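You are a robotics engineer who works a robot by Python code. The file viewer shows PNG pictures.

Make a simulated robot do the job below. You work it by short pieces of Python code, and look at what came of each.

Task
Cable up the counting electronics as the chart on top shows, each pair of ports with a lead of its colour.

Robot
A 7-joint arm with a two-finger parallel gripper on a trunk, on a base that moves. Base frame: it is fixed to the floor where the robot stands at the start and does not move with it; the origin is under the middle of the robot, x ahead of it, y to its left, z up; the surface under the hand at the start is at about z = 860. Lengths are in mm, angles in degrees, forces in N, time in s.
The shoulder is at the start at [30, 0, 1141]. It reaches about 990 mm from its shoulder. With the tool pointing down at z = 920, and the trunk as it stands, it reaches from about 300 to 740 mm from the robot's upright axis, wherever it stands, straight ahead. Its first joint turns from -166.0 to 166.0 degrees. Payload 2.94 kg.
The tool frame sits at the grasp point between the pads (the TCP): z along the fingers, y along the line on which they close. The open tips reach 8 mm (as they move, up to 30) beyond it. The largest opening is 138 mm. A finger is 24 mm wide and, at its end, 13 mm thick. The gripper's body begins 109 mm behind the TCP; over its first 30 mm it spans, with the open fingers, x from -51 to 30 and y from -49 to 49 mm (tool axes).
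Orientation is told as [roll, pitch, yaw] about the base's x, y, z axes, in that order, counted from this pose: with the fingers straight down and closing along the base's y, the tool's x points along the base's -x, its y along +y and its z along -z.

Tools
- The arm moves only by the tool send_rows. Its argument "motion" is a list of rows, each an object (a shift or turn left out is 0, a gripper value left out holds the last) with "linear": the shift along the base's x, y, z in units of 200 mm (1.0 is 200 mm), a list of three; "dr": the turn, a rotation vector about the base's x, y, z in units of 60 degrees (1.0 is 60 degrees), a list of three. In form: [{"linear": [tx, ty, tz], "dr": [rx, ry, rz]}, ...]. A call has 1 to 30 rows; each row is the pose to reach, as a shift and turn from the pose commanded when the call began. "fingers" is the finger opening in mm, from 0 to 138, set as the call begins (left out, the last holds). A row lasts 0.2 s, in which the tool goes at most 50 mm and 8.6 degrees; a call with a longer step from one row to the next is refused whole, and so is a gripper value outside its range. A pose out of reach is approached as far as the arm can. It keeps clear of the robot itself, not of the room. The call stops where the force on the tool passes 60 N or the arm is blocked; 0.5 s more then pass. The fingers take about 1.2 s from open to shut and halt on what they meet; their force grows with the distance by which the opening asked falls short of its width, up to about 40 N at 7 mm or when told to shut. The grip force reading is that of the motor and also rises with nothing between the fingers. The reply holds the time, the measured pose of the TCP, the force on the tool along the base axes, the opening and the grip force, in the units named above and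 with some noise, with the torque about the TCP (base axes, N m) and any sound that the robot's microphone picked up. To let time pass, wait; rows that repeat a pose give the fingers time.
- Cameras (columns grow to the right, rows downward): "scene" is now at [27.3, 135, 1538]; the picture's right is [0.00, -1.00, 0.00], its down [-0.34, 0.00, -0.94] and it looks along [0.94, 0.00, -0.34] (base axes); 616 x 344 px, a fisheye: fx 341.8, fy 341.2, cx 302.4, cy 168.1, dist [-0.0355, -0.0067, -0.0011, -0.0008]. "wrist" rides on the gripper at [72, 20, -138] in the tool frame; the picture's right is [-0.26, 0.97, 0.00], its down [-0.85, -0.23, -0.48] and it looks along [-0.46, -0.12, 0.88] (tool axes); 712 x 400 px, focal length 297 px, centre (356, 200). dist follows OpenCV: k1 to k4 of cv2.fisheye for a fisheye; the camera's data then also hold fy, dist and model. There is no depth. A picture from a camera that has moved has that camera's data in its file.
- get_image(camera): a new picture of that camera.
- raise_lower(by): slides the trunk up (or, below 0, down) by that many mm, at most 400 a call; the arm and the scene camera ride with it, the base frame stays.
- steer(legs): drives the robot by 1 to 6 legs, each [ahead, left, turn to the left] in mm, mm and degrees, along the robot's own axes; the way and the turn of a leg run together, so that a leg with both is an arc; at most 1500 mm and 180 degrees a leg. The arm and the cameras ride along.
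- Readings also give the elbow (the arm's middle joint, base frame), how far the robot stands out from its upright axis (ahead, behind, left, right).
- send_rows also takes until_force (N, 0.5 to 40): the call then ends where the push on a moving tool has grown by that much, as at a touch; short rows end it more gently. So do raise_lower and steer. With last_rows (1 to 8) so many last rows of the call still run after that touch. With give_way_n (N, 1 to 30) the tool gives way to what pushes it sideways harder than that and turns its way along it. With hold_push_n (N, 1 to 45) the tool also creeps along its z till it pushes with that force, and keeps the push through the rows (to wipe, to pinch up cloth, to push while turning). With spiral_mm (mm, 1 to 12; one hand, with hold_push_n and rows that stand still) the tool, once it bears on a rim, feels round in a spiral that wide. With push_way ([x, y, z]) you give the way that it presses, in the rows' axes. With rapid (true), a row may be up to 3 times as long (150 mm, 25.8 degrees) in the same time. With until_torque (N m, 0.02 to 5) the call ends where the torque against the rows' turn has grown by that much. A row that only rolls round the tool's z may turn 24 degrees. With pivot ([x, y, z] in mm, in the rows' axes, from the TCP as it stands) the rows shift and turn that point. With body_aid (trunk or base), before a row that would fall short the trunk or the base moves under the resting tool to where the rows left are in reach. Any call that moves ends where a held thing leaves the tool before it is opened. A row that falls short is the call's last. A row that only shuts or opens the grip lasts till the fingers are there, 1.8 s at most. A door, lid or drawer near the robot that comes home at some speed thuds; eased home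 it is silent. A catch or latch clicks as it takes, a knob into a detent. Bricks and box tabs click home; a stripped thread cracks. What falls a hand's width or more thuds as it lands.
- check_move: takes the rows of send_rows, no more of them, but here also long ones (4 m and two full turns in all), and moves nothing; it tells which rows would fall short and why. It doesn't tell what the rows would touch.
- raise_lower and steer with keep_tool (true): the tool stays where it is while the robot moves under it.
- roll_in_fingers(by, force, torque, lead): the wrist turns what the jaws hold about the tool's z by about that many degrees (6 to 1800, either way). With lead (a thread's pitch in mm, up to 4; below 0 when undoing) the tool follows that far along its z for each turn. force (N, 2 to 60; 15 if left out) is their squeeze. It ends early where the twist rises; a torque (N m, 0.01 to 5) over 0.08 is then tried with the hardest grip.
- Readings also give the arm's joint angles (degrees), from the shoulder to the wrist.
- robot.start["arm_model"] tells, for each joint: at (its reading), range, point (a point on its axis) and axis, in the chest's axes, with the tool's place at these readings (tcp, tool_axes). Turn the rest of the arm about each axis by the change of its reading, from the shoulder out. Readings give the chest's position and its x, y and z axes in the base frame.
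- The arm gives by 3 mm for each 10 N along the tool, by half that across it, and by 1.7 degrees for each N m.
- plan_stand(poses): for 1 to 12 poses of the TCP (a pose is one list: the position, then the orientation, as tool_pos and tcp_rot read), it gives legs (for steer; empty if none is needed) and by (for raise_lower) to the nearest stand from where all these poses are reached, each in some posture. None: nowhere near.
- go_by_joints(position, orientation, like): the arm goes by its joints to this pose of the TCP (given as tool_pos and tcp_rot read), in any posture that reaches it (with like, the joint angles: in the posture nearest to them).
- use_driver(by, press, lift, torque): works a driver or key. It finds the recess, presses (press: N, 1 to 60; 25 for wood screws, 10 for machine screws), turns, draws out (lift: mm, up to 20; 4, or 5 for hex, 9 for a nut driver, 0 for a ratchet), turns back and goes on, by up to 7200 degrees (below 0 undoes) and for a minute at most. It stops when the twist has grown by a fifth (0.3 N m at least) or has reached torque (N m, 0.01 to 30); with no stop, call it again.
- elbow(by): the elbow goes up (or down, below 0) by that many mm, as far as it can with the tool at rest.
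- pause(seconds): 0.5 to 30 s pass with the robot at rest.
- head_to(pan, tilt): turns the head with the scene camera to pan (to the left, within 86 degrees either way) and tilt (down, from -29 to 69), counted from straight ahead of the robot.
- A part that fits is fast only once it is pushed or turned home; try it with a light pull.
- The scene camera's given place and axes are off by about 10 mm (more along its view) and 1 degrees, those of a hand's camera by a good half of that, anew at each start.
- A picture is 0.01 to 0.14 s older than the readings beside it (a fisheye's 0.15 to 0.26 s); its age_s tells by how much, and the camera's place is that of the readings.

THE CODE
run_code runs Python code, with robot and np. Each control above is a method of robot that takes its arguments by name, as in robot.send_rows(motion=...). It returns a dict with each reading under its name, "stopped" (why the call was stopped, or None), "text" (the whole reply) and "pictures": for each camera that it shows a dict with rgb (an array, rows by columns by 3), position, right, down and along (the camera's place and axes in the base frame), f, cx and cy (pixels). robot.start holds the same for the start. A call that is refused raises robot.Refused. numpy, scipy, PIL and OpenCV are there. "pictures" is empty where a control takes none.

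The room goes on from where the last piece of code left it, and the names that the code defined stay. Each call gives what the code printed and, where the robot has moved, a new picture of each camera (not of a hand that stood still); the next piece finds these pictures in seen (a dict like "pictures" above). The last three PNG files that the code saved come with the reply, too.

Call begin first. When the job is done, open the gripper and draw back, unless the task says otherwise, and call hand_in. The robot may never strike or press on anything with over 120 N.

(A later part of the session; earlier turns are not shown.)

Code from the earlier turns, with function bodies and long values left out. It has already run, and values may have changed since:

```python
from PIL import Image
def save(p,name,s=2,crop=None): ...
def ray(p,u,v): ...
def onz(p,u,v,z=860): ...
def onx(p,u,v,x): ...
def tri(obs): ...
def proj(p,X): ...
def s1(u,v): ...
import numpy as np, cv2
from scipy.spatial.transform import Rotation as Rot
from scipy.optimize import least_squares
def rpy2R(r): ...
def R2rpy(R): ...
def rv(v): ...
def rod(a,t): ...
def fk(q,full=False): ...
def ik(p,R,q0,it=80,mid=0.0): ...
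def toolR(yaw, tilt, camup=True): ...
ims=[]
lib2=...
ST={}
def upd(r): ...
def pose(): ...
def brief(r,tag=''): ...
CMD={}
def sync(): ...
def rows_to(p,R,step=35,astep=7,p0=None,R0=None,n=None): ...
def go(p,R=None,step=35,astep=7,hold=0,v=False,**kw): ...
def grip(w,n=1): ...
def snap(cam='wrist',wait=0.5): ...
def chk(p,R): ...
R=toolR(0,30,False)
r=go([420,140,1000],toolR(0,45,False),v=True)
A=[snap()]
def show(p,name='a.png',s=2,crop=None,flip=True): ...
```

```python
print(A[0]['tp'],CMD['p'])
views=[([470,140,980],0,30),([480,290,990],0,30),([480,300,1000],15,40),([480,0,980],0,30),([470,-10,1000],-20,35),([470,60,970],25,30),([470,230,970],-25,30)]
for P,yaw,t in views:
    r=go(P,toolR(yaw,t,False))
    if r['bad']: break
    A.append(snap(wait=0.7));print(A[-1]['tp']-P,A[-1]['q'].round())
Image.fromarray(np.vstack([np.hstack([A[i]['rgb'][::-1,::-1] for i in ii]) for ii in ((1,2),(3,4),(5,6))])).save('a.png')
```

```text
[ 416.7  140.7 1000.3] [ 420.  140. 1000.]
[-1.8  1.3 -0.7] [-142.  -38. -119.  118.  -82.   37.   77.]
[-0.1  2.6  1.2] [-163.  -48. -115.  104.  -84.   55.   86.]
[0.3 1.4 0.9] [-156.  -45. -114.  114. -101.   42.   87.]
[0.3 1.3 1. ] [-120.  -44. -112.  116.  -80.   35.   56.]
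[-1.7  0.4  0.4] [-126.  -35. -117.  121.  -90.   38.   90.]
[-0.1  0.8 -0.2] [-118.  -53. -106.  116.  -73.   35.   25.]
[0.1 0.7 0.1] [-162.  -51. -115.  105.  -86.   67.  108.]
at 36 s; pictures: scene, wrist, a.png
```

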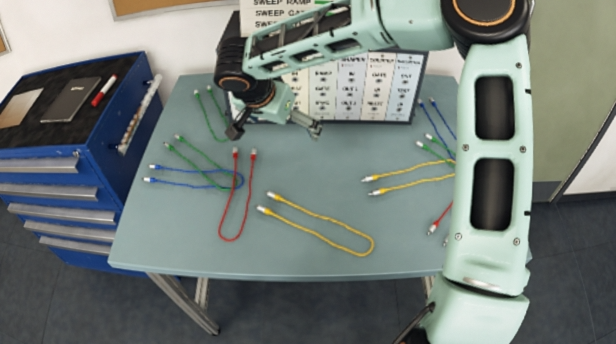

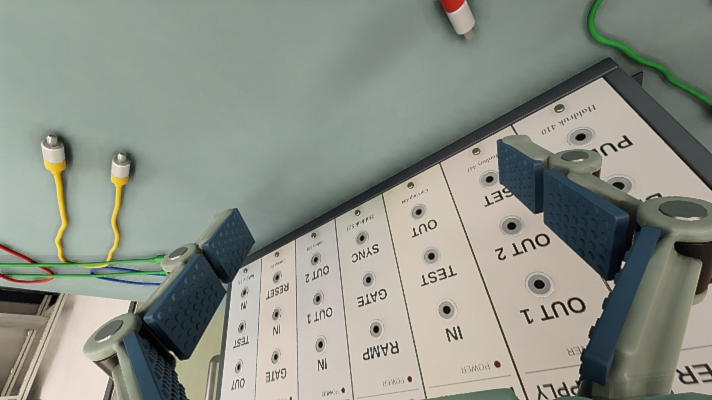

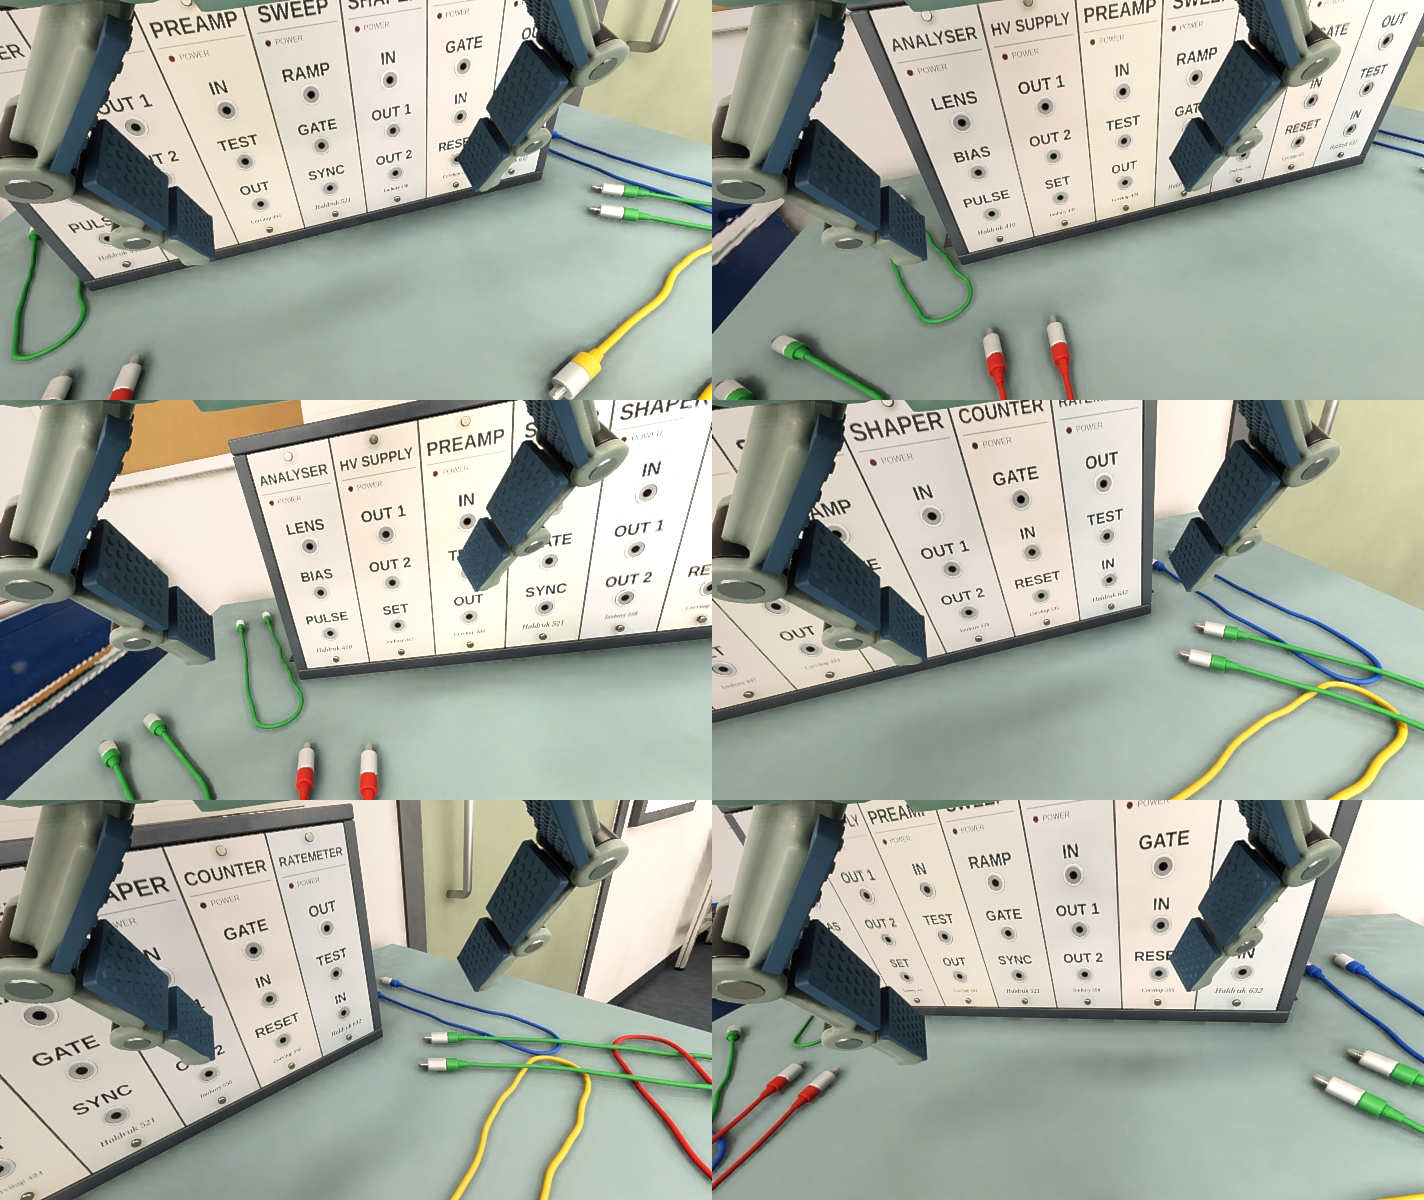

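```python
lib3=r'''
from scipy import ndimage as ndi
def blobs(p):
    g=p['rgb'].astype(float).mean(2)
    bg=ndi.median_filter(g,31)
    m=(g<0.33*bg)&(bg>120)
    lab,n=ndi.label(m);out=[]
    for i,s in enumerate(ndi.find_objects(lab)):
        mm=lab[s]==i+1;a=mm.sum()
        if a<6 or a>400: continue
        h,w=mm.shape
        if a/(h*w)<0.55 or max(h,w)>2.2*min(h,w): continue
        y0,y1,x0,x1=max(s[0].start-2,0),s[0].stop+2,max(s[1].start-2,0),s[1].stop+2
        sub=g[y0:y1,x0:x1];b=bg[y0:y1,x0:x1].mean()
        W=np.clip(0.5*b-sub,0,0.3*b)*ndi.binary_dilation(lab[y0:y1,x0:x1]==i+1,iterations=2)
        yy,xx=np.indices(W.shape)
        out.append(((W*xx).sum()/W.sum()+x0,(W*yy).sum()/W.sum()+y0,a))
    return np.array(out).reshape(-1,3)
def camfix(p,c):
    M=np.stack([p['right'],p['down'],p['along']],1);U,_,Vt=np.linalg.svd(M);M=U@Vt
    q=dict(p);q['position']=np.array(p['position'])+M@c[3:6];M=M@rv(c[:3])
    q['right'],q['down'],q['along']=M.T;q['f']=297.*(1+c[6]/100);return q
def portpos(g,c,r):
    a=np.radians(g[3]);return np.array([g[0],g[1],g[2]])+(3-c)*g[4]*np.array([-np.sin(a),np.cos(a),0])+(1-r)*g[5]*np.array([0,0,1.])
ALLP=[(c,r) for c in range(7) for r in range(3)]
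'''
exec(lib3)
def fl(u,v): return (711-u,399-v)
print(tri([(A[1],*fl(321,145)),(A[4],*fl(0,0))][:1]+[(A[0],384,211),(A[5],*fl(81,271)),(A[6],*fl(1008-712,133)),(A[7],368,280)]))
print(tri([(A[1],*fl(311,94)),(A[0],393,250),(A[6],*fl(995-712,83)),(A[7],376,329)]))
print(tri([(A[1],*fl(392,130)),(A[0],326,224),(A[6],*fl(1080-712,131)),(A[7],318,298)]))
BL=[blobs(p) for p in A];print([len(b) for b in BL])
```

```text
(array([592.63, 145.19, 964.8 ]), [1.4679823433010757, 0.5357106878450077, 1.960982786146018, 1.4709483285864517, 3.6395532246609164])
(array([ 593.84,  145.19, 1009.89]), [1.858644866462429, 0.43700805167411816, 1.6581849004791593, 2.669194280117915])
(array([595.69,  75.74, 963.44]), [0.9770153906272933, 0.5043205703979825, 3.139839205224636, 3.1828312168805093])
[20, 28, 32, 24, 25, 20, 30, 27]
at 36 s; pictures: none, as the robot has not moved
```

```python
def fitall(A,BL,x0,thr=(10,4,3),v=True):
    x=np.array(x0,float)
    for th in thr:
        obs=[]
        for i,p in enumerate(A):
            uv=proj(camfix(p,x[6:13]),[portpos(x[:6],*cr) for cr in ALLP])
            for cr,w in zip(ALLP,uv):
                if len(BL[i])==0: continue
                d=np.linalg.norm(BL[i][:,:2]-w,axis=1);j=d.argmin()
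                if d[j]<th: obs.append((i,cr,BL[i][j,:2]))
        def res(x):
            cs=[camfix(p,x[6:13]) for p in A]
            e=[proj(cs[i],portpos(x[:6],*cr))[0]-uv for i,cr,uv in obs]
            return np.r_[np.ravel(e),x[6:9]/1.,x[9:12]/8,x[12]/.3]
        s=least_squares(res,x,loss='soft_l1');x=s.x
    e=res(x)[:-7].reshape(-1,2)
    if v:
        print(len(obs),x,'rms',e.std())
        print('sd',np.sqrt(np.diag(np.linalg.inv(s.jac.T@s.jac)))*e.std())
        for i in range(len(A)):
            m=np.array([o[0]==i for o in obs])
            if m.any():print(i,m.sum(),e[m].mean(0),e[m].std(0))
    return x
X=fitall(A,BL,[594,145,964.5,0,69,45.5,0,0,0,0,0,0,0])
```

```text
116 [593.59 136.09 961.67  -1.23  68.06  44.97   0.3   -1.06   0.43  -2.98
   1.06   4.54  -0.15] rms 0.7358455954319895
sd [0.29 0.53 1.64 0.09 0.05 0.1  0.11 0.07 0.04 0.56 1.43 0.9  0.22]
0 15 [0.67 0.22] [0.14 0.1 ]
1 14 [1.06 0.87] [0.31 0.14]
2 16 [-0.04  0.39] [0.1  0.23]
3 14 [-0.18  0.01] [0.53 0.11]
4 13 [-0.8  -1.47] [0.18 0.25]
5 10 [0.4 0.1] [0.33 0.51]
6 16 [-0.18  0.34] [0.35 0.21]
7 18 [-0.44 -1.05] [0.65 0.37]
at 36 s; pictures: none, as the robot has not moved
```

```python
r=go([300,-30,1150],toolR(0,0,False),v=True)
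q=ST['joint angles'].copy()
like=[q[0]+180,-q[1],q[2]+180,*q[3:]]
print(like)
try:
    r=upd(robot.go_by_joints(position=[300,-30,1150],orientation=[0,0,0],like=like));print(r['text'])
    CMD['p']=np.array([300,-30,1150.]);CMD['R']=toolR(0,0,False)
except robot.Refused as e: print(e)
```

```text
p [299.6, -29.2, 1149.0] rot [0.3, 0.0, -0.3] F [0.4, 1.0, -1.0] w 137.8 q [-100, -52, -71, 106, -48, 94, 35]  ["joints allow a turn about the tool's z of: [180.0, -220.0]"]
[np.float64(80.2), np.float64(51.8), np.float64(109.3), np.float64(106.5), np.float64(-47.9), np.float64(94.1), np.float64(34.8)]
t: 46.9
tool_pos: [300.7, -29.7, 1149.6]
tcp_rot: [0.1, 0.2, 0.1]
wrist_force: [0.0, 0.2, -0.2]
torque: [0.01, 0.0, -0.03]
gripper_width: 137.8
grasp_force: 0.2
joint angles: [81.3, 48.5, 107.5, 105.9, -45.3, 92.1, 32.0]
elbow: [-9.1, -197.2, 1383.5]
trunk travel left (down, up): [-360.0, 93.0]
robot x, y, heading: [-110.6, 57.2, 0.2]
stands out: [461.0, 283.0, 283.0, 332.0]
chest position: [-108.8, 59.2, 1139.5]
chest axes: [[1.0, 0.0, 0.0], [0.0, 1.0, 0.0], [0.0, 0.0, 1.0]]
head pan, tilt: [0.1, 50.0]
at 47 s; pictures: scene, wrist
```

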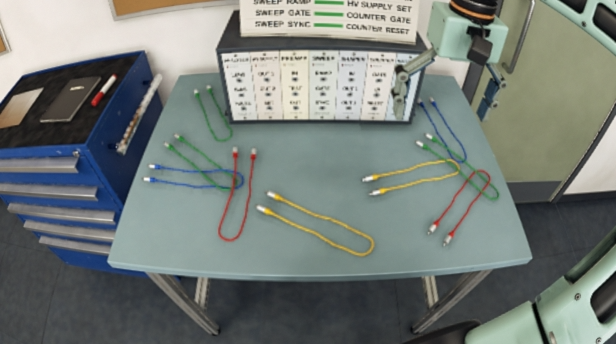

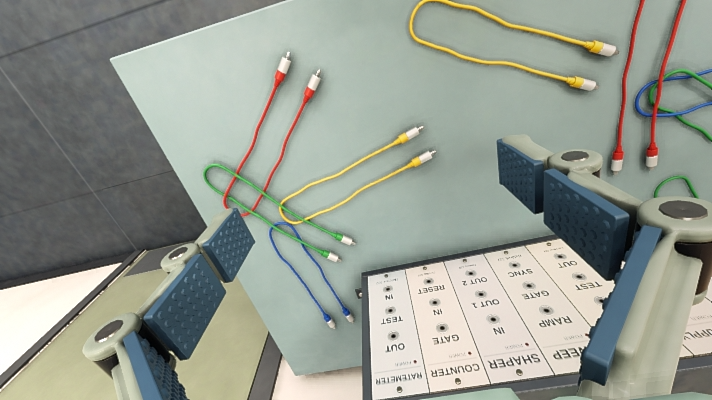

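```python
views=[([450,60,1000],toolR(0,10,False)),([450,100,1020],toolR(0,45,False)@rv([0,0,60])),([450,100,1020],toolR(0,45,False)@rv([0,0,-60])),([470,100,1010],toolR(0,50,False)),([440,100,1230],toolR(0,50,False))]
for P,R in views:
    r=go(P,R)
    if r['bad']: break
    A.append(snap(wait=0.7));print(A[-1]['tp']-P,A[-1]['q'].round())
show(A[-1],s=1.6)
BL=[blobs(p) for p in A]
X=fitall(A,BL,X,thr=(7,4,3))
```

```text
[ 0.2  0.3 -1.2] [ 52.  57.  82. 102. -66.  70.  47.]
[ 0.  -0.1 -1. ] [  59.   44.   81.  133. -115.   45.  158.]
[0.2 0.8 0.7] [  43.   22.   56.  133. -123.   24.   60.]
[0.4 0.2 0.3] [  53.   42.   72.  133. -129.   44.  112.]
[-0.9  1.5 -0.1] [ 91.  29. 119. 121. -71.  42.  63.]
195 [594.78 139.1  960.11  -0.77  68.06  44.98   0.39  -0.88   0.3   -1.28
  -0.11   5.72   0.03] rms 0.8765135663362269
sd [0.29 0.18 0.33 0.09 0.05 0.1  0.07 0.07 0.04 0.39 0.44 0.63 0.21]
0 15 [0.85 0.11] [0.32 0.14]
1 14 [1.54 1.17] [0.33 0.26]
2 16 [0.07 0.42] [0.22 0.24]
3 14 [-0.12 -0.19] [0.49 0.17]
4 13 [-0.29 -0.82] [0.22 0.25]
5 10 [ 1.61 -0.  ] [0.2  0.31]
6 16 [-0.44  1.3 ] [0.18 0.09]
7 18 [-0.06 -1.38] [0.27 0.38]
8 14 [-0.48 -1.71] [0.3  0.27]
9 15 [0.08 0.59] [0.11 0.23]
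10 21 [-0.04  0.15] [0.13 0.14]
11 18 [-1.75  0.02] [0.22 0.09]
12 11 [ 0.58 -0.37] [0.09 0.09]
at 62 s; pictures: scene, wrist, a.png
```

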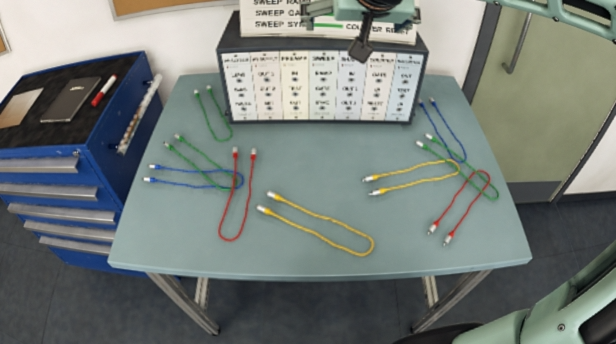

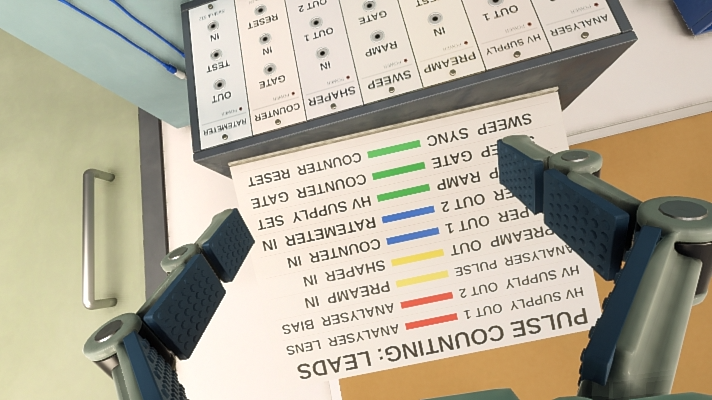

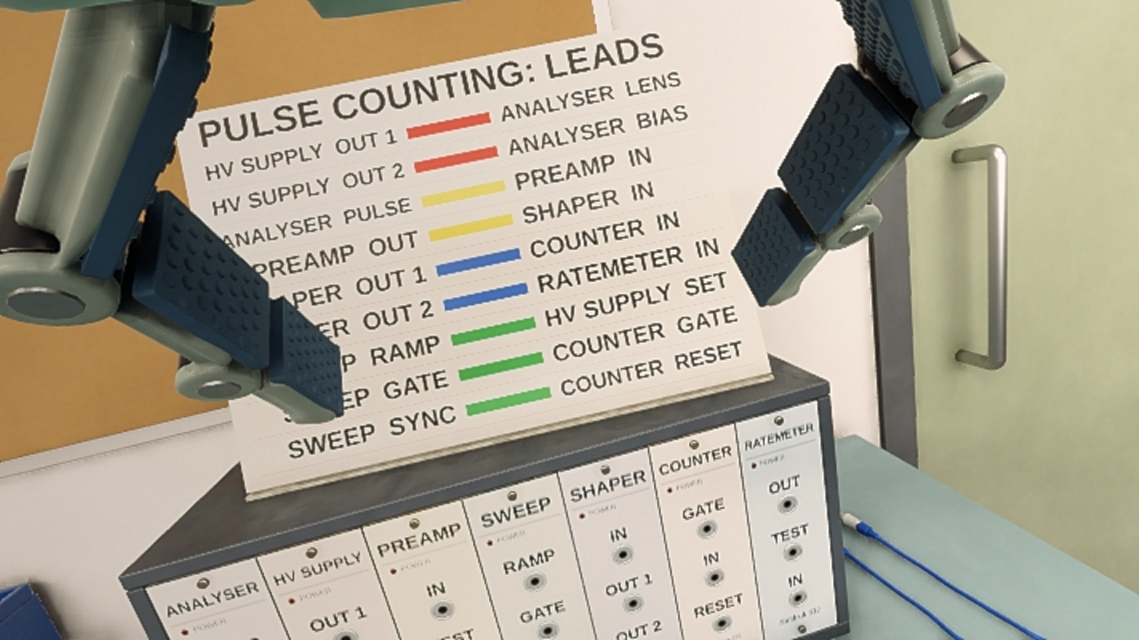

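```python
r=go([440,150,950],toolR(0,25,False),v=True)
grip(30);G30=snap()
grip(14);G14=snap();print(ST['gripper_width'])
r=go([440,150,905],v=True,hold=1)
r=upd(robot.send_rows(motion=rows_to([440,150,865],CMD['R'],step=2),until_force=2.5));brief(r);sync()
r=upd(robot.pause(seconds=0.6));brief(r)
GT=snap()
show(G30,'a.png',2,(200,40,560,400));show(GT,'b.png',2,(200,40,560,400))
```

```text
p [440.1, 151.5, 948.9] rot [-0.4, -25.0, 0.2] F [-0.6, 0.2, 0.9] w 137.8 q [36, 41, 62, 120, -81, 40, 78]  ["joints allow a turn about the tool's z of: [220.0, -250.0]"]
14.2
 p [439.5, 150.0, 906.0] rot [0.1, -24.9, 0.1] F [0.0, 0.1, -0.4] w 14.2 q [33, 45, 56, 120, -91, 38, 86]  ["joints allow a turn about the tool's z of: [80.0, -250.0]"]
 p [441.0, 149.3, 889.9] rot [0.1, -24.9, 0.1] F [-0.2, -0.1, 0.8] w 14.2 q [32, 47, 55, 120, -94, 38, 88] stopped in row 9: the force on the tool changed by as much as was asked; the commanded pose now lies on the row's line, as far along as the tool got ["joints allow a turn about the tool's z of: [80.0, -260.0]", "stopped in row 9: the force on the tool changed by as much as was asked; the commanded pose now lies on the row's line, as far along as the tool got"]
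 p [441.1, 149.3, 889.9] rot [0.1, -24.9, 0.1] F [-0.3, 0.9, 0.3] w 14.2 q [32, 47, 55, 120, -94, 38, 88]  ['mean force: [0.01, 0.01, 0.09]']
at 72 s; pictures: scene, wrist, a.png, b.png
```

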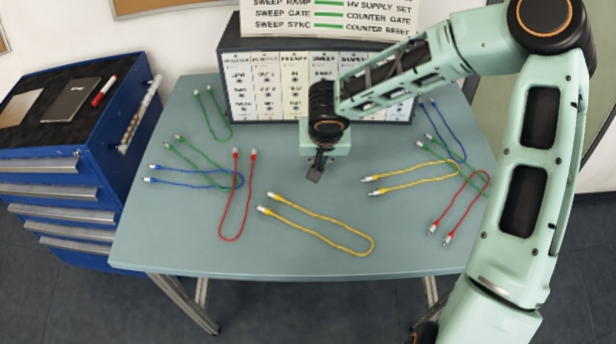

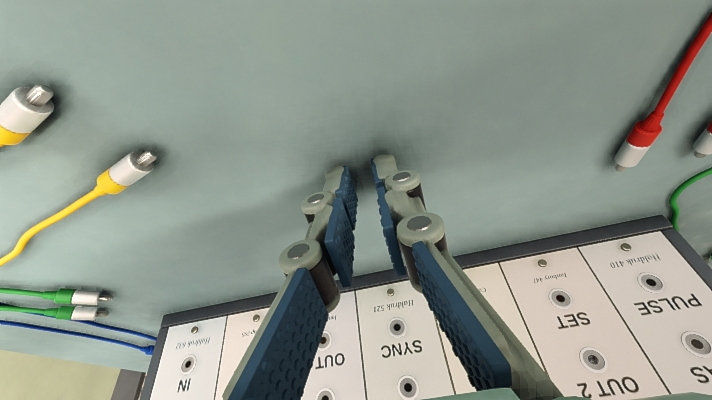

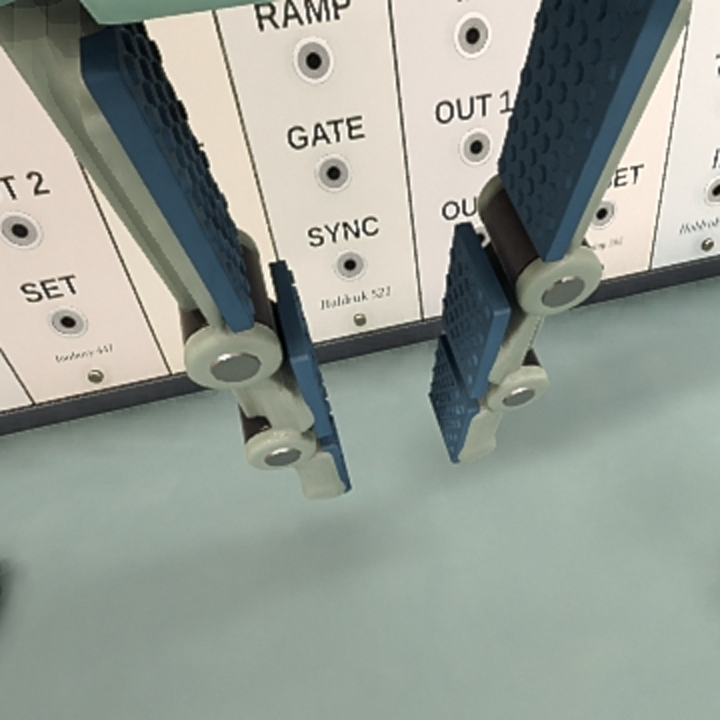

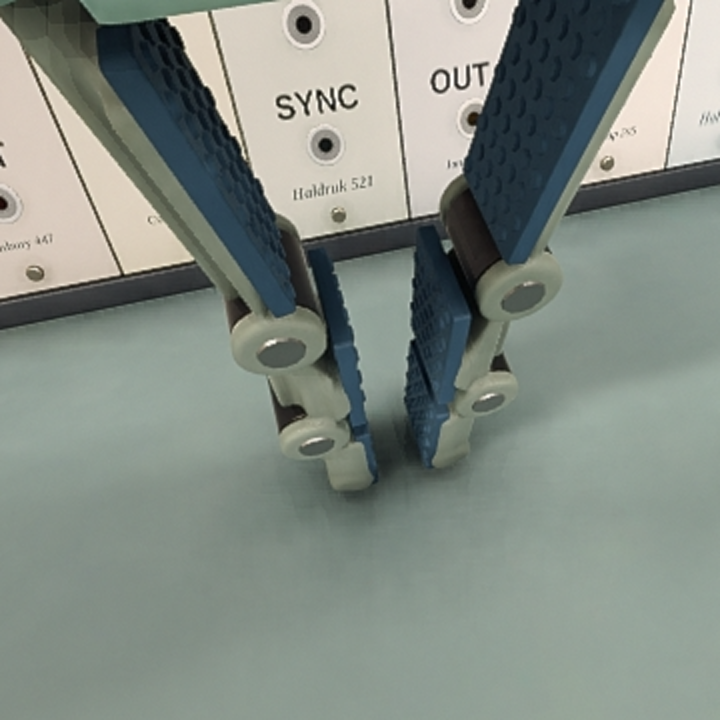

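```python
import re
def meanF(t=0.6):
    r=upd(robot.pause(seconds=t));m=re.search(r'mean force: \[(.*?)\]',r['text'])
    return np.array([float(x) for x in m.group(1).split(',')])
for k in range(3):
    go(CMD['p']+[0,0,-1]);F=meanF();print(ST['tool_pos'],F,ST['torque'])
    if F[2]>5:break
go([440,150,905]);go([440,150,900],toolR(0,0,False),hold=2)
r=upd(robot.send_rows(motion=rows_to([440,150,875],CMD['R'],step=1),until_force=2.5));sync();print(meanF(),ST['tool_pos'])
for k in range(2):
    go(CMD['p']+[0,0,-1]);F=meanF();print(ST['tool_pos'],F,ST['torque'])
    if F[2]>5:break
go([440,150,930]);
print([k for k in r])
```

```text
[441.5 149.4 889.8] [0.44 0.05 2.97] [-0.01 -0.03  0.03]
[441.4 149.4 889.8] [-0.08 -0.41  5.07] [ 0.01 -0.01  0.  ]
[ 0.35 -0.33  0.3 ] [440.2 151.6 889.1]
[440.2 151.1 889. ] [0.13 1.4  2.6 ] [ 0.01  0.01 -0.04]
[440.2 151.1 889. ] [0.15 0.64 4.9 ] [0.01 0.02 0.  ]
['stopped', 'text', 't', 'tool_pos', 'tcp_rot', 'wrist_force', 'torque', 'gripper_width', 'grasp_force', 'joint angles', 'elbow', "joints allow a turn about the tool's z of", 'trunk travel left (down, up)', 'robot x, y, heading', 'stands out', 'chest position', 'chest axes', 'head pan, tilt', 'stopped in row 15', 'pictures']
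at 83 s; pictures: scene, wrist
```

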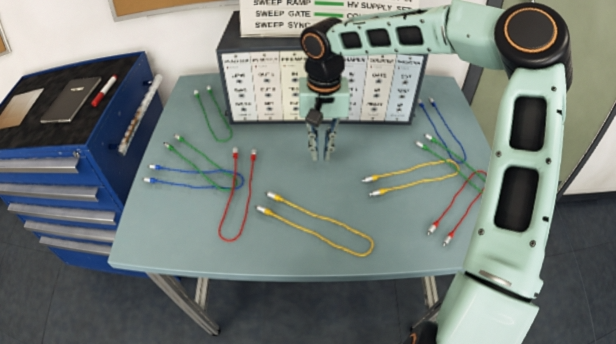

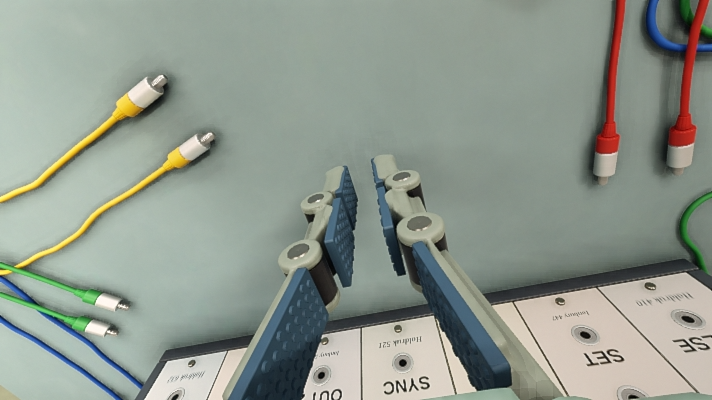

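```python
CAL=X[6:13].copy();GRID=X[:6].copy()
lib4=r'''
def cf(p): return camfix(p,CAL) if p.get('model')!='fisheye' else p
def ortho(p,c,half=(100,100),s=4,z=868,name=None,grid=20,marks=()):
    # up = +x, left = +y
    p=cf(p);H,W=int(2*half[0]*s),int(2*half[1]*s)
    xs=c[0]+half[0]-np.arange(H)/s;ys=c[1]+half[1]-np.arange(W)/s
    XX,YY=np.meshgrid(xs,ys,indexing='ij');P=np.stack([XX,YY,np.full_like(XX,z)],-1).reshape(-1,3)
    uv=proj(p,P);uv[(P-p['position'])@p['along']<5]=-100
    uv=uv.reshape(H,W,2).astype(np.float32)
    im=cv2.remap(p['rgb'],uv[...,0],uv[...,1],cv2.INTER_CUBIC)
    if grid:
        ov=im.copy()
        for x in np.arange(np.ceil(xs[-1]/grid)*grid,xs[0],grid):
            v=int(round((xs[0]-x)*s));cv2.line(ov,(0,v),(W,v),(0,0,0),1);cv2.putText(im,'%d'%x,(2,v-2),0,0.45,(255,255,255),1,cv2.LINE_AA);cv2.putText(ov,'%d'%x,(2,v-2),0,0.45,(255,255,255),1,cv2.LINE_AA)
        for y in np.arange(np.ceil(ys[-1]/grid)*grid,ys[0],grid):
            u=int(round((ys[0]-y)*s));cv2.line(ov,(u,0),(u,H),(0,0,0),1);cv2.putText(im,'%d'%y,(u+2,12),0,0.45,(255,255,255),1,cv2.LINE_AA);cv2.putText(ov,'%d'%y,(u+2,12),0,0.45,(255,255,255),1,cv2.LINE_AA)
        im=cv2.addWeighted(im,0.8,ov,0.2,0)
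    for m in marks:
        cv2.drawMarker(im,(int(round((ys[0]-m[1])*s)),int(round((xs[0]-m[0])*s))),(255,0,255),cv2.MARKER_CROSS,10,1)
    if name: Image.fromarray(im).save(name)
    return im
'''
exec(lib4)
Y0=snap()
ortho(Y0,(380,0),(70,80),6,name='a.png',grid=10)
r=go([480,-180,960],toolR(0,0,False),v=True);V1=snap()
ortho(V1,(480,-170),(170,150),3,name='b.png',z=864)
r=go([480,420,960],toolR(20,0,False),v=True);V2=snap()
ortho(V2,(450,450),(130,170),3,name='c.png',z=864)
```

```text
p [480.5, -181.9, 959.7] rot [-0.3, -0.1, -0.3] F [-0.2, 0.1, -0.7] w 14.2 q [54, 62, 62, 72, -54, 76, 6]  ["joints allow a turn about the tool's z of: [220.0, -180.0]"]
 p [479.4, 415.6, 960.0] rot [-0.3, 0.2, 19.6] F [-0.5, 0.4, -0.3] w 14.2 q [-10, 69, 61, 52, -56, 83, 35]  ["joints allow a turn about the tool's z of: [150.0, -210.0]"]
at 91 s; pictures: scene, wrist, a.png, b.png, c.png
```

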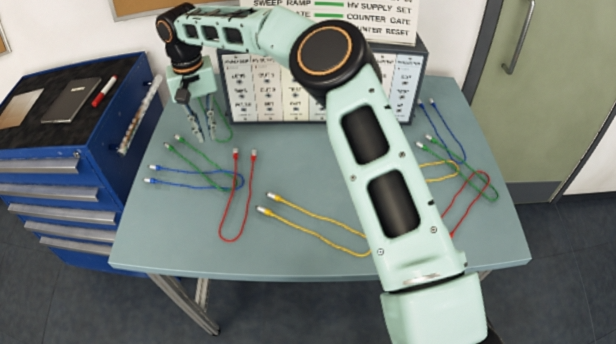

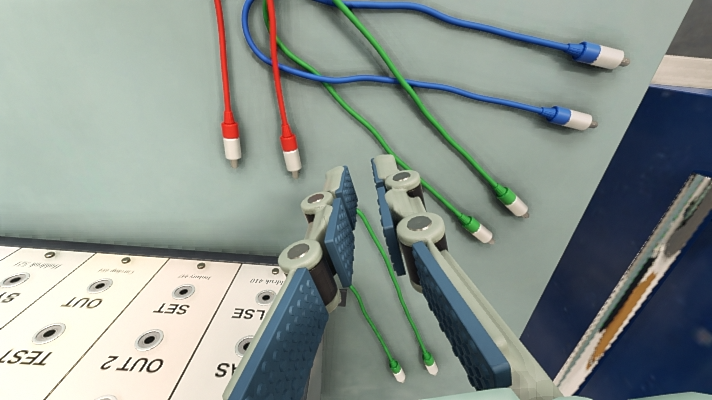

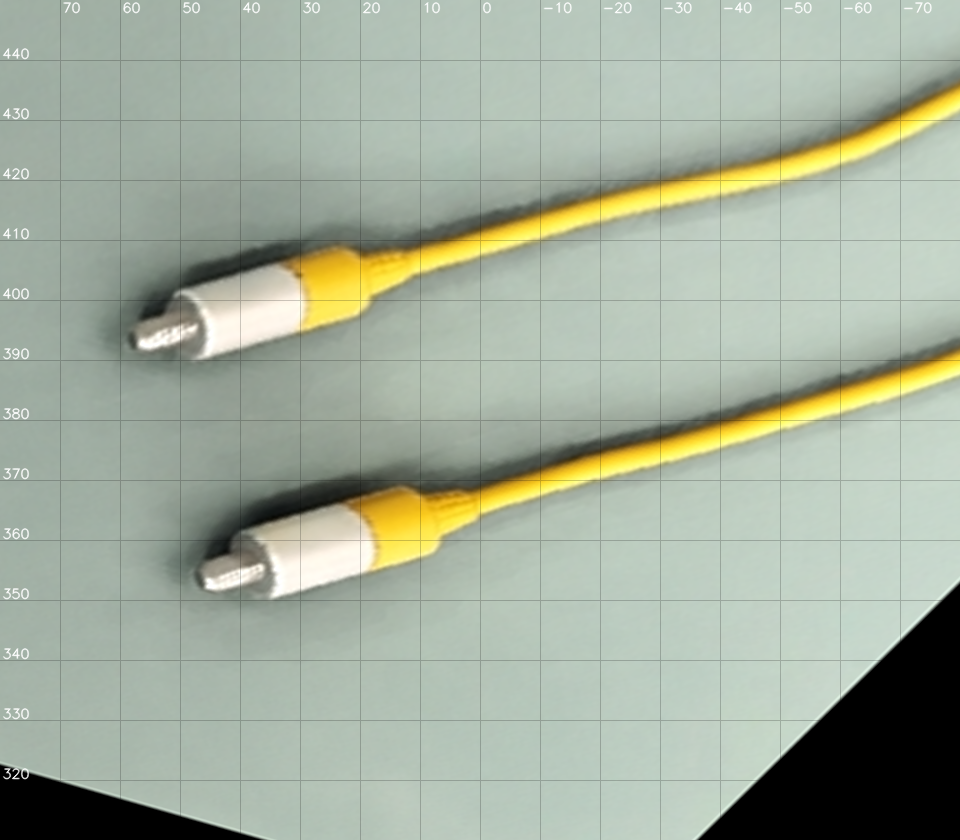

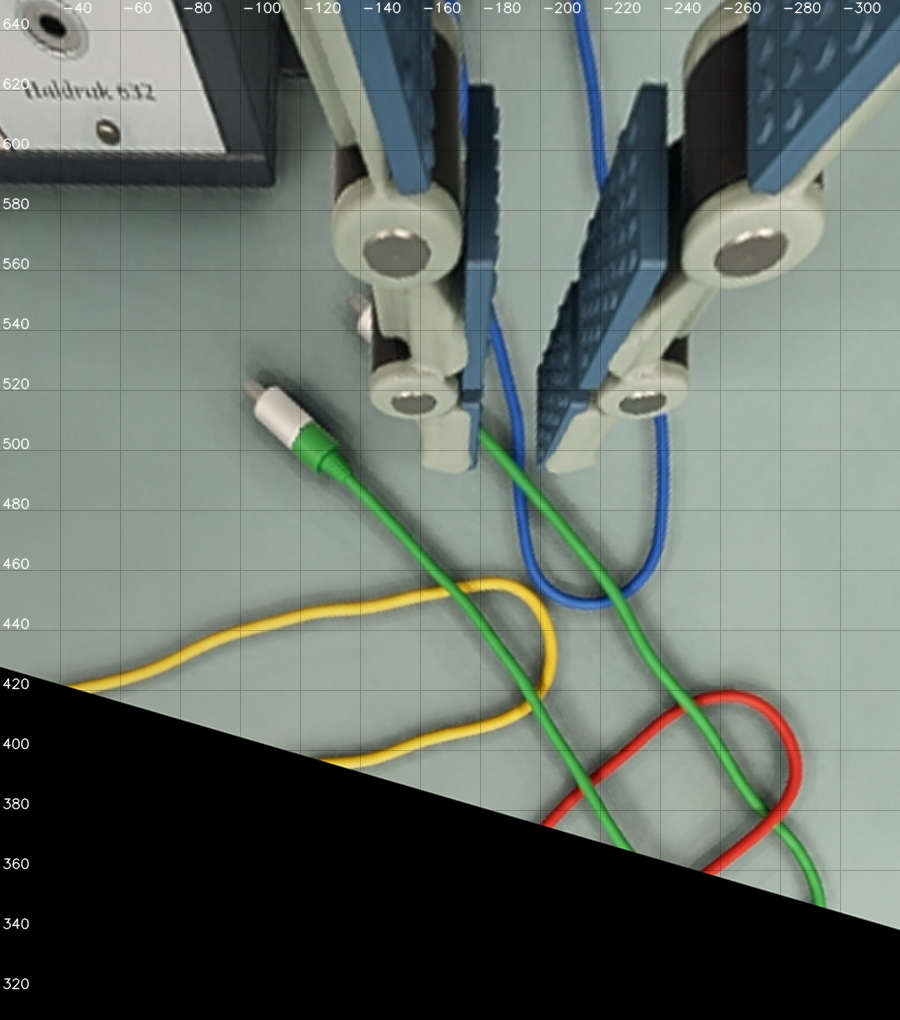

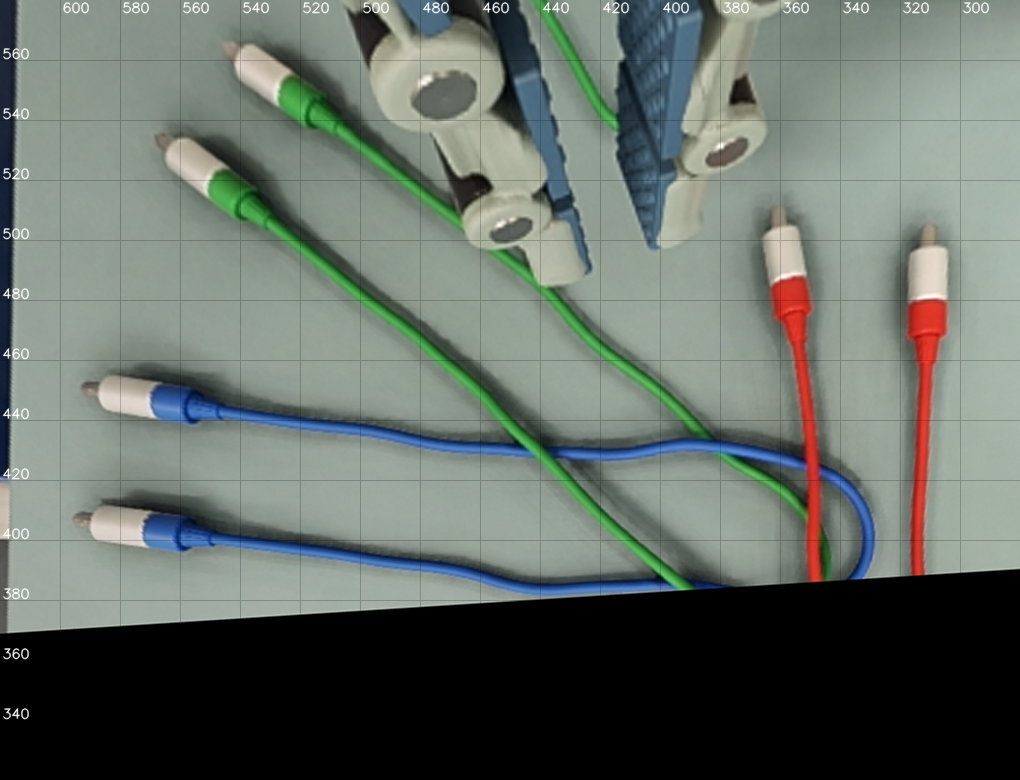

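```python
lib5=r'''
TILT=25.
def dirv(a): return np.array([np.cos(np.radians(a)),np.sin(np.radians(a)),0.])
def grasp_pose(Pf,yaw,tilt=None,back=14.,z=None):
    tilt=TILT if tilt is None else tilt
    P=np.array([Pf[0],Pf[1],0.])-dirv(yaw)*(back+29*np.sin(np.radians(tilt)))
    P[2]=z if z else 860.7+29.1*np.cos(np.radians(tilt))+8.1*abs(np.sin(np.radians(tilt)))
    return P,toolR(yaw,tilt,False)
def goc(P,R=None,tol=0.5,n=2,**kw):
    # go, then correct by the measured pose
    r=go(P,R,hold=1,**kw)
    if r['bad']: return r
    R=CMD['R'];P=np.array(P,float)
    for k in range(n):
        p,RR=pose();e=P-p;w=np.degrees(Rot.from_matrix(R@RR.T).as_rotvec())
        if np.linalg.norm(e)<tol and np.linalg.norm(w)<0.4: break
        r=upd(robot.send_rows(motion=[dict(linear=(e/200).tolist(),dr=(w/60).tolist())]*2));r['bad']=False
    return r
'''
exec(lib5)
go([420,100,1000],toolR(20,15,False))
grip(40)
P,R=grasp_pose((519,-106),42)
r=goc(P+[0,0,45]+dirv(42)*20,R);brief(r)
H=snap()
ortho(H,(510,-115),(50,50),8,name='a.png',z=866,grid=10)
```

```text
p [515.0, -109.5, 936.5] rot [0.0, -24.9, 42.2] F [-0.9, 0.2, 0.4] w 39.9 q [67, 74, 79, 86, -60, 58, -31]  ["joints allow a turn about the tool's z of: [270.0, -140.0]"]
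at 99 s; pictures: scene, wrist, a.png
```

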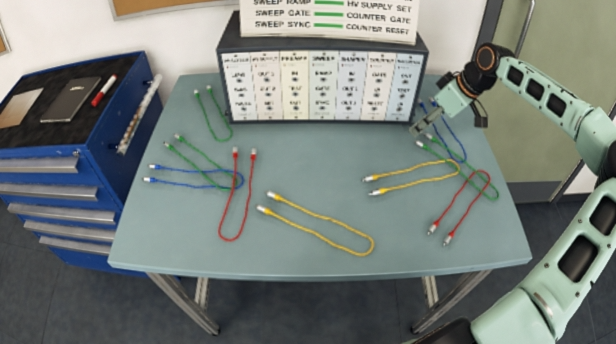

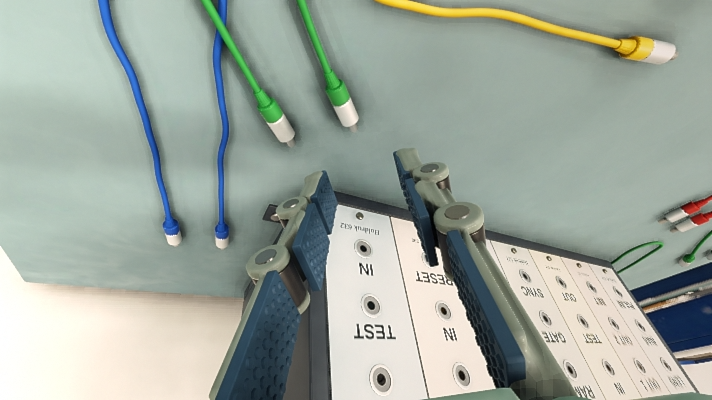

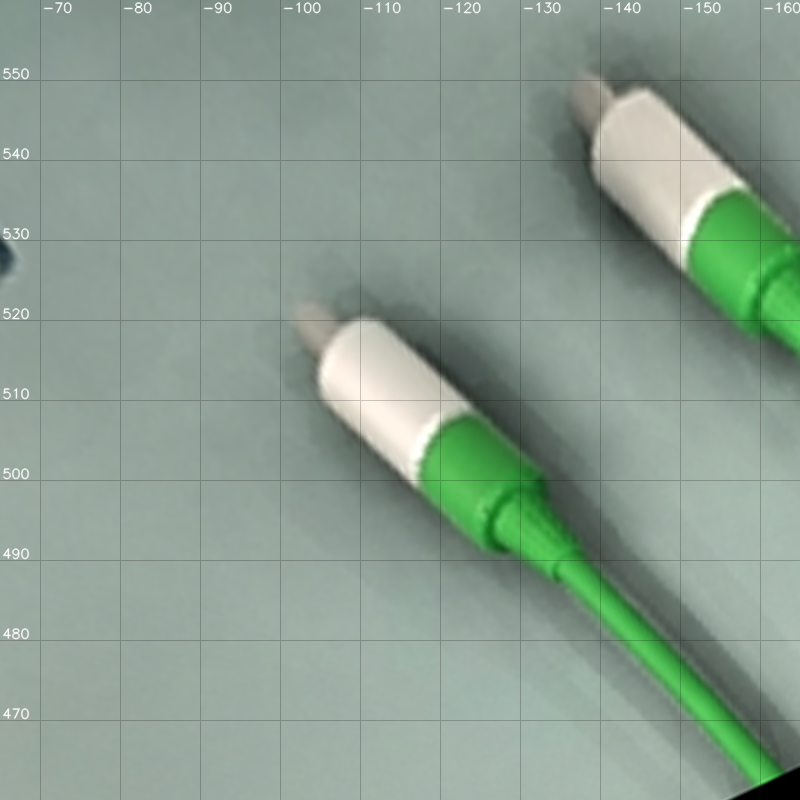

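```python
P,R=grasp_pose((514.5,-109.5),45,back=13)
grip(28)
r=goc(P+[0,0,18],R);brief(r)
r=upd(robot.send_rows(motion=rows_to(P+[0,0,-3],R,step=3),until_force=2.5));sync();print(r['stopped'],meanF(),ST['tool_pos'],P)
go(CMD['p']+[0,0,0.8])
H1=snap()
r=grip(0);brief(r);print(meanF(),ST['grasp_force'],ST['gripper_width'])
H2=snap()
def pair(ps,name='a.png',s=4,crop=(290,90,430,230)):
    ims=[cv2.resize(p['rgb'][crop[1]:crop[3],crop[0]:crop[2]],None,fx=s,fy=s,interpolation=cv2.INTER_CUBIC)[::-1,::-1] for p in ps]
    Image.fromarray(np.hstack(ims)).save(name)
pair([H1,H2])
```

```text
p [496.7, -126.7, 908.9] rot [-0.1, -25.0, 44.8] F [-0.8, -0.4, 0.5] w 28.0 q [70, 76, 77, 87, -61, 57, -36]  ["joints allow a turn about the tool's z of: [280.0, -140.0]"]
stopped in row 7: the force on the tool changed by as much as was asked; the commanded pose now lies on the row's line, as far along as the tool got [0.36 0.14 0.53] [ 495.6 -125.6  892.3] [ 496.64 -127.36  890.5 ]
 p [497.6, -127.2, 893.0] rot [-0.1, -25.1, 45.3] F [0.4, -1.0, 0.1] w 12.1 q [70, 77, 76, 87, -61, 56, -37]  ['mean force: [0.16, -0.21, -0.03]', "joints allow a turn about the tool's z of: [280.0, -140.0]"]
[-0.23  0.27 -0.07] 39.5 12.1
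at 107 s; pictures: scene, wrist, a.png
```

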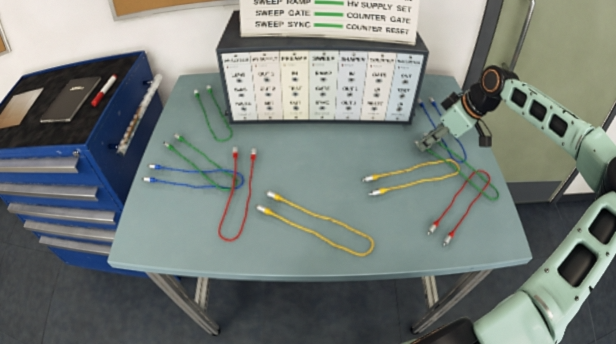

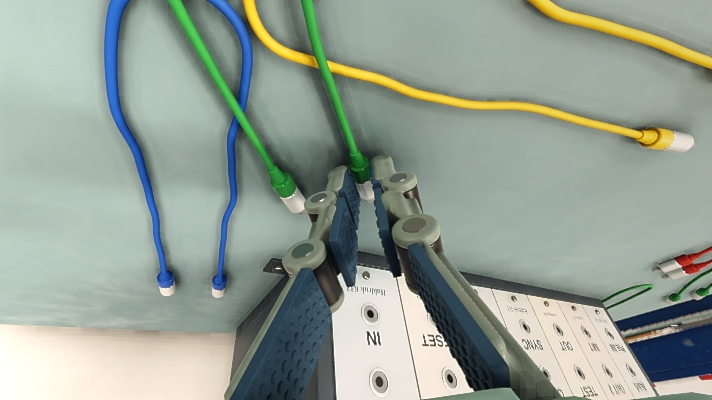

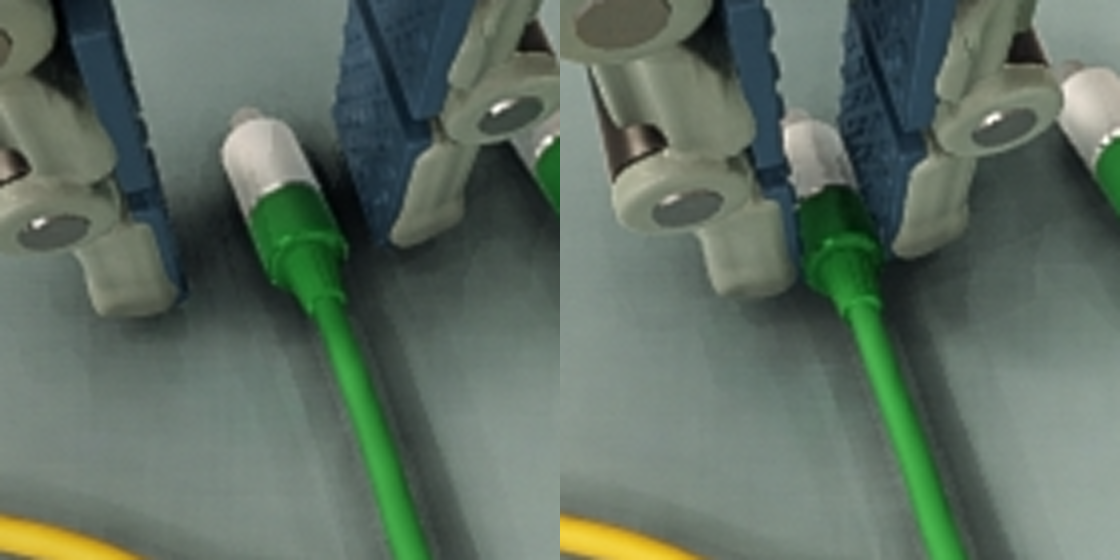

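```python
grip(17)
for k in range(5):
    go(CMD['p']+[0,0,-0.8]);F=meanF();print(ST['tool_pos'],CMD['p'],F,ST['gripper_width'])
    if F[2]>1.5:break
r=grip(0);print(meanF(),ST['tool_pos'],ST['grasp_force'],ST['gripper_width'])
H2=snap()
r=go(CMD['p']+[0,0,50],step=12,v=True)
H3=snap()
pair([H2,H3])
```

```text
[ 497.6 -127.1  893. ] [ 495.6 -125.6  892.2] [0.24 0.01 0.03] 16.9
[ 495.5 -126.8  892.6] [ 495.6 -125.6  891.4] [-0.33 -0.05 -0.04] 16.3
[ 495.4 -125.8  891.1] [ 495.6 -125.6  890.6] [ 0.57 -0.59  0.72] 16.3
[ 495.4 -125.9  891.1] [ 495.6 -125.6  889.8] [-0.02 -0.13  2.26] 16.3
[0.21 0.25 2.08] [ 495.  -125.6  890.6] 40.5 12.0
 p [495.9, -128.4, 939.3] rot [-0.1, -25.1, 45.2] F [0.3, -0.1, -0.4] w 12.0 q [70, 73, 78, 87, -57, 59, -38]  ["joints allow a turn about the tool's z of: [270.0, -140.0]"]
at 116 s; pictures: scene, wrist, a.png
```

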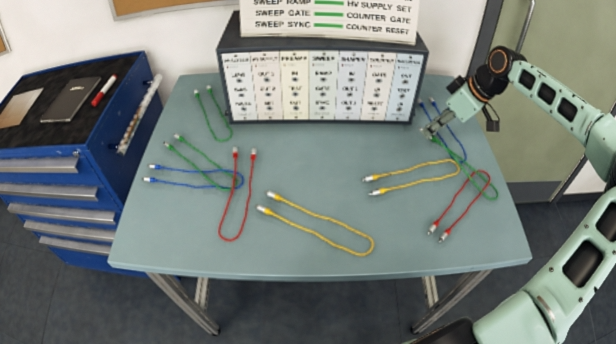

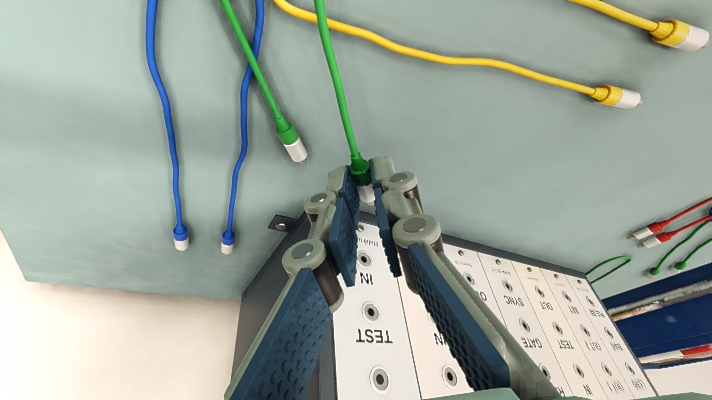

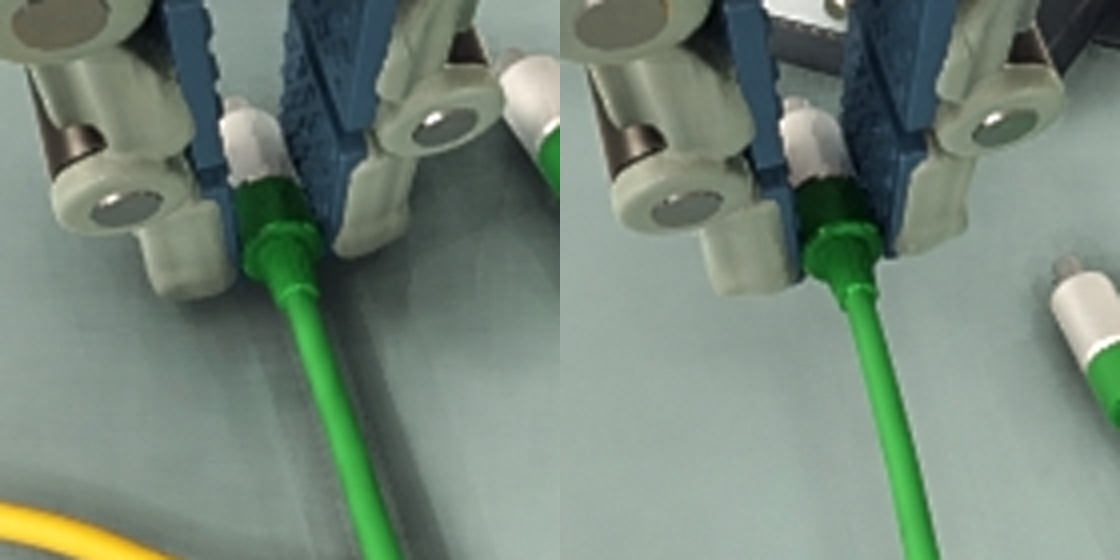

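```python
lib6=r'''
def plug_overlay(im,p,F,a,crop,s,col=(255,0,255)):
    a=a/np.linalg.norm(a);u=np.cross(a,[0,0,1.]);u/=np.linalg.norm(u);w=np.cross(u,a)
    t=np.linspace(0,2*np.pi,40)
    for d,rad in ((PINL,PINR*0.6),(0,6),(-SILV,6),(-BODY,6)):
        pts=F+a*d+rad*(np.outer(np.cos(t),u)+np.outer(np.sin(t),w))
        uv=(proj(p,pts)-[crop[0],crop[1]]+0.5)*s-0.5
        cv2.polylines(im,[np.round(uv*16).astype(np.int32)],True,col,1,cv2.LINE_AA,4)
PINL,PINR,SILV,BODY=10.,2.3,17.,28.
def panelfit(p,thr=(8,3),g0=None):
    # shift of the port grid (base frame) that explains this picture
    B=blobs(p);c=cf(p);g0=GRID if g0 is None else g0
    PP=np.array([portpos(g0,*cr) for cr in ALLP]);x=np.zeros(6);C=c['position']
    def model(x): return (PP-C)@rv(x[3:]).T+C+x[:3]
    for th in thr:
        uv=proj(c,model(x));D=np.linalg.norm(uv[:,None]-B[None,:,:2],axis=2);j=D.argmin(1);m=D.min(1)<th
        if m.sum()<2: return None
        s=least_squares(lambda x:np.r_[(proj(c,model(x)[m])-B[j[m],:2]).ravel()/0.25,x[:3]/2.,x[3:]/0.25],x,loss='soft_l1');x=s.x
    e=proj(c,model(x)[m])-B[j[m],:2]
    return dict(P=dict(zip(ALLP,model(x))),n=int(m.sum()),rms=float(e.std()),x=x)
def inhand(p,Ft,at,port=None,crop=(310,140,420,250),s=7,name=None,ov=True):
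    c=cf(p);im=np.ascontiguousarray(cv2.resize(p['rgb'][crop[1]:crop[3],crop[0]:crop[2]],None,fx=s,fy=s,interpolation=cv2.INTER_CUBIC))
    if ov:
        plug_overlay(im,c,p['tp']+p['tR']@Ft,p['tR']@at,crop,s)
        if port is not None:
            uv=(proj(c,port)[0]-[crop[0],crop[1]]+0.5)*s-0.5;cv2.drawMarker(im,tuple(np.round(uv).astype(int).tolist()),(255,0,0),cv2.MARKER_CROSS,12,1)
    im=np.ascontiguousarray(im[::-1,::-1])
    if name: Image.fromarray(im).save(name)
    return im
R25=toolR(0,25,False)
FT=R25.T@np.array([25.3,0,-24.]);AT=R25.T@np.array([1.,0,0])
'''
exec(lib6)
PY=GRID[3];NRM=dirv(PY)
port=portpos(GRID,3,2)
RI=toolR(PY,25,False)
r=go([470,-20,960],toolR(25,25,False),step=20)
r=goc(port-NRM*(PINL+14)-RI@FT,RI,step=20);brief(r)
H4=snap();pf=panelfit(H4);print(pf['n'],pf['rms'],pf['x'],pf['P'][3,2],H4['tp']+H4['tR']@FT)
Image.fromarray(np.hstack([inhand(H4,FT,AT,ov=False),inhand(H4,FT,AT,pf['P'][3,2])])).save('a.png')
```

```text
p [546.6, 140.1, 940.1] rot [0.2, -25.0, -0.7] F [0.3, -0.6, -0.1] w 12.0 q [30, 52, 57, 98, -76, 44, 62]  ["joints allow a turn about the tool's z of: [210.0, -230.0]"]
15 0.33603367222310376 [-0.16  1.   -0.03  0.03 -0.09 -0.17] [594.75 139.65 915.37] [571.8 139.8 915.8]
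at 122 s; pictures: scene, wrist, a.png
```

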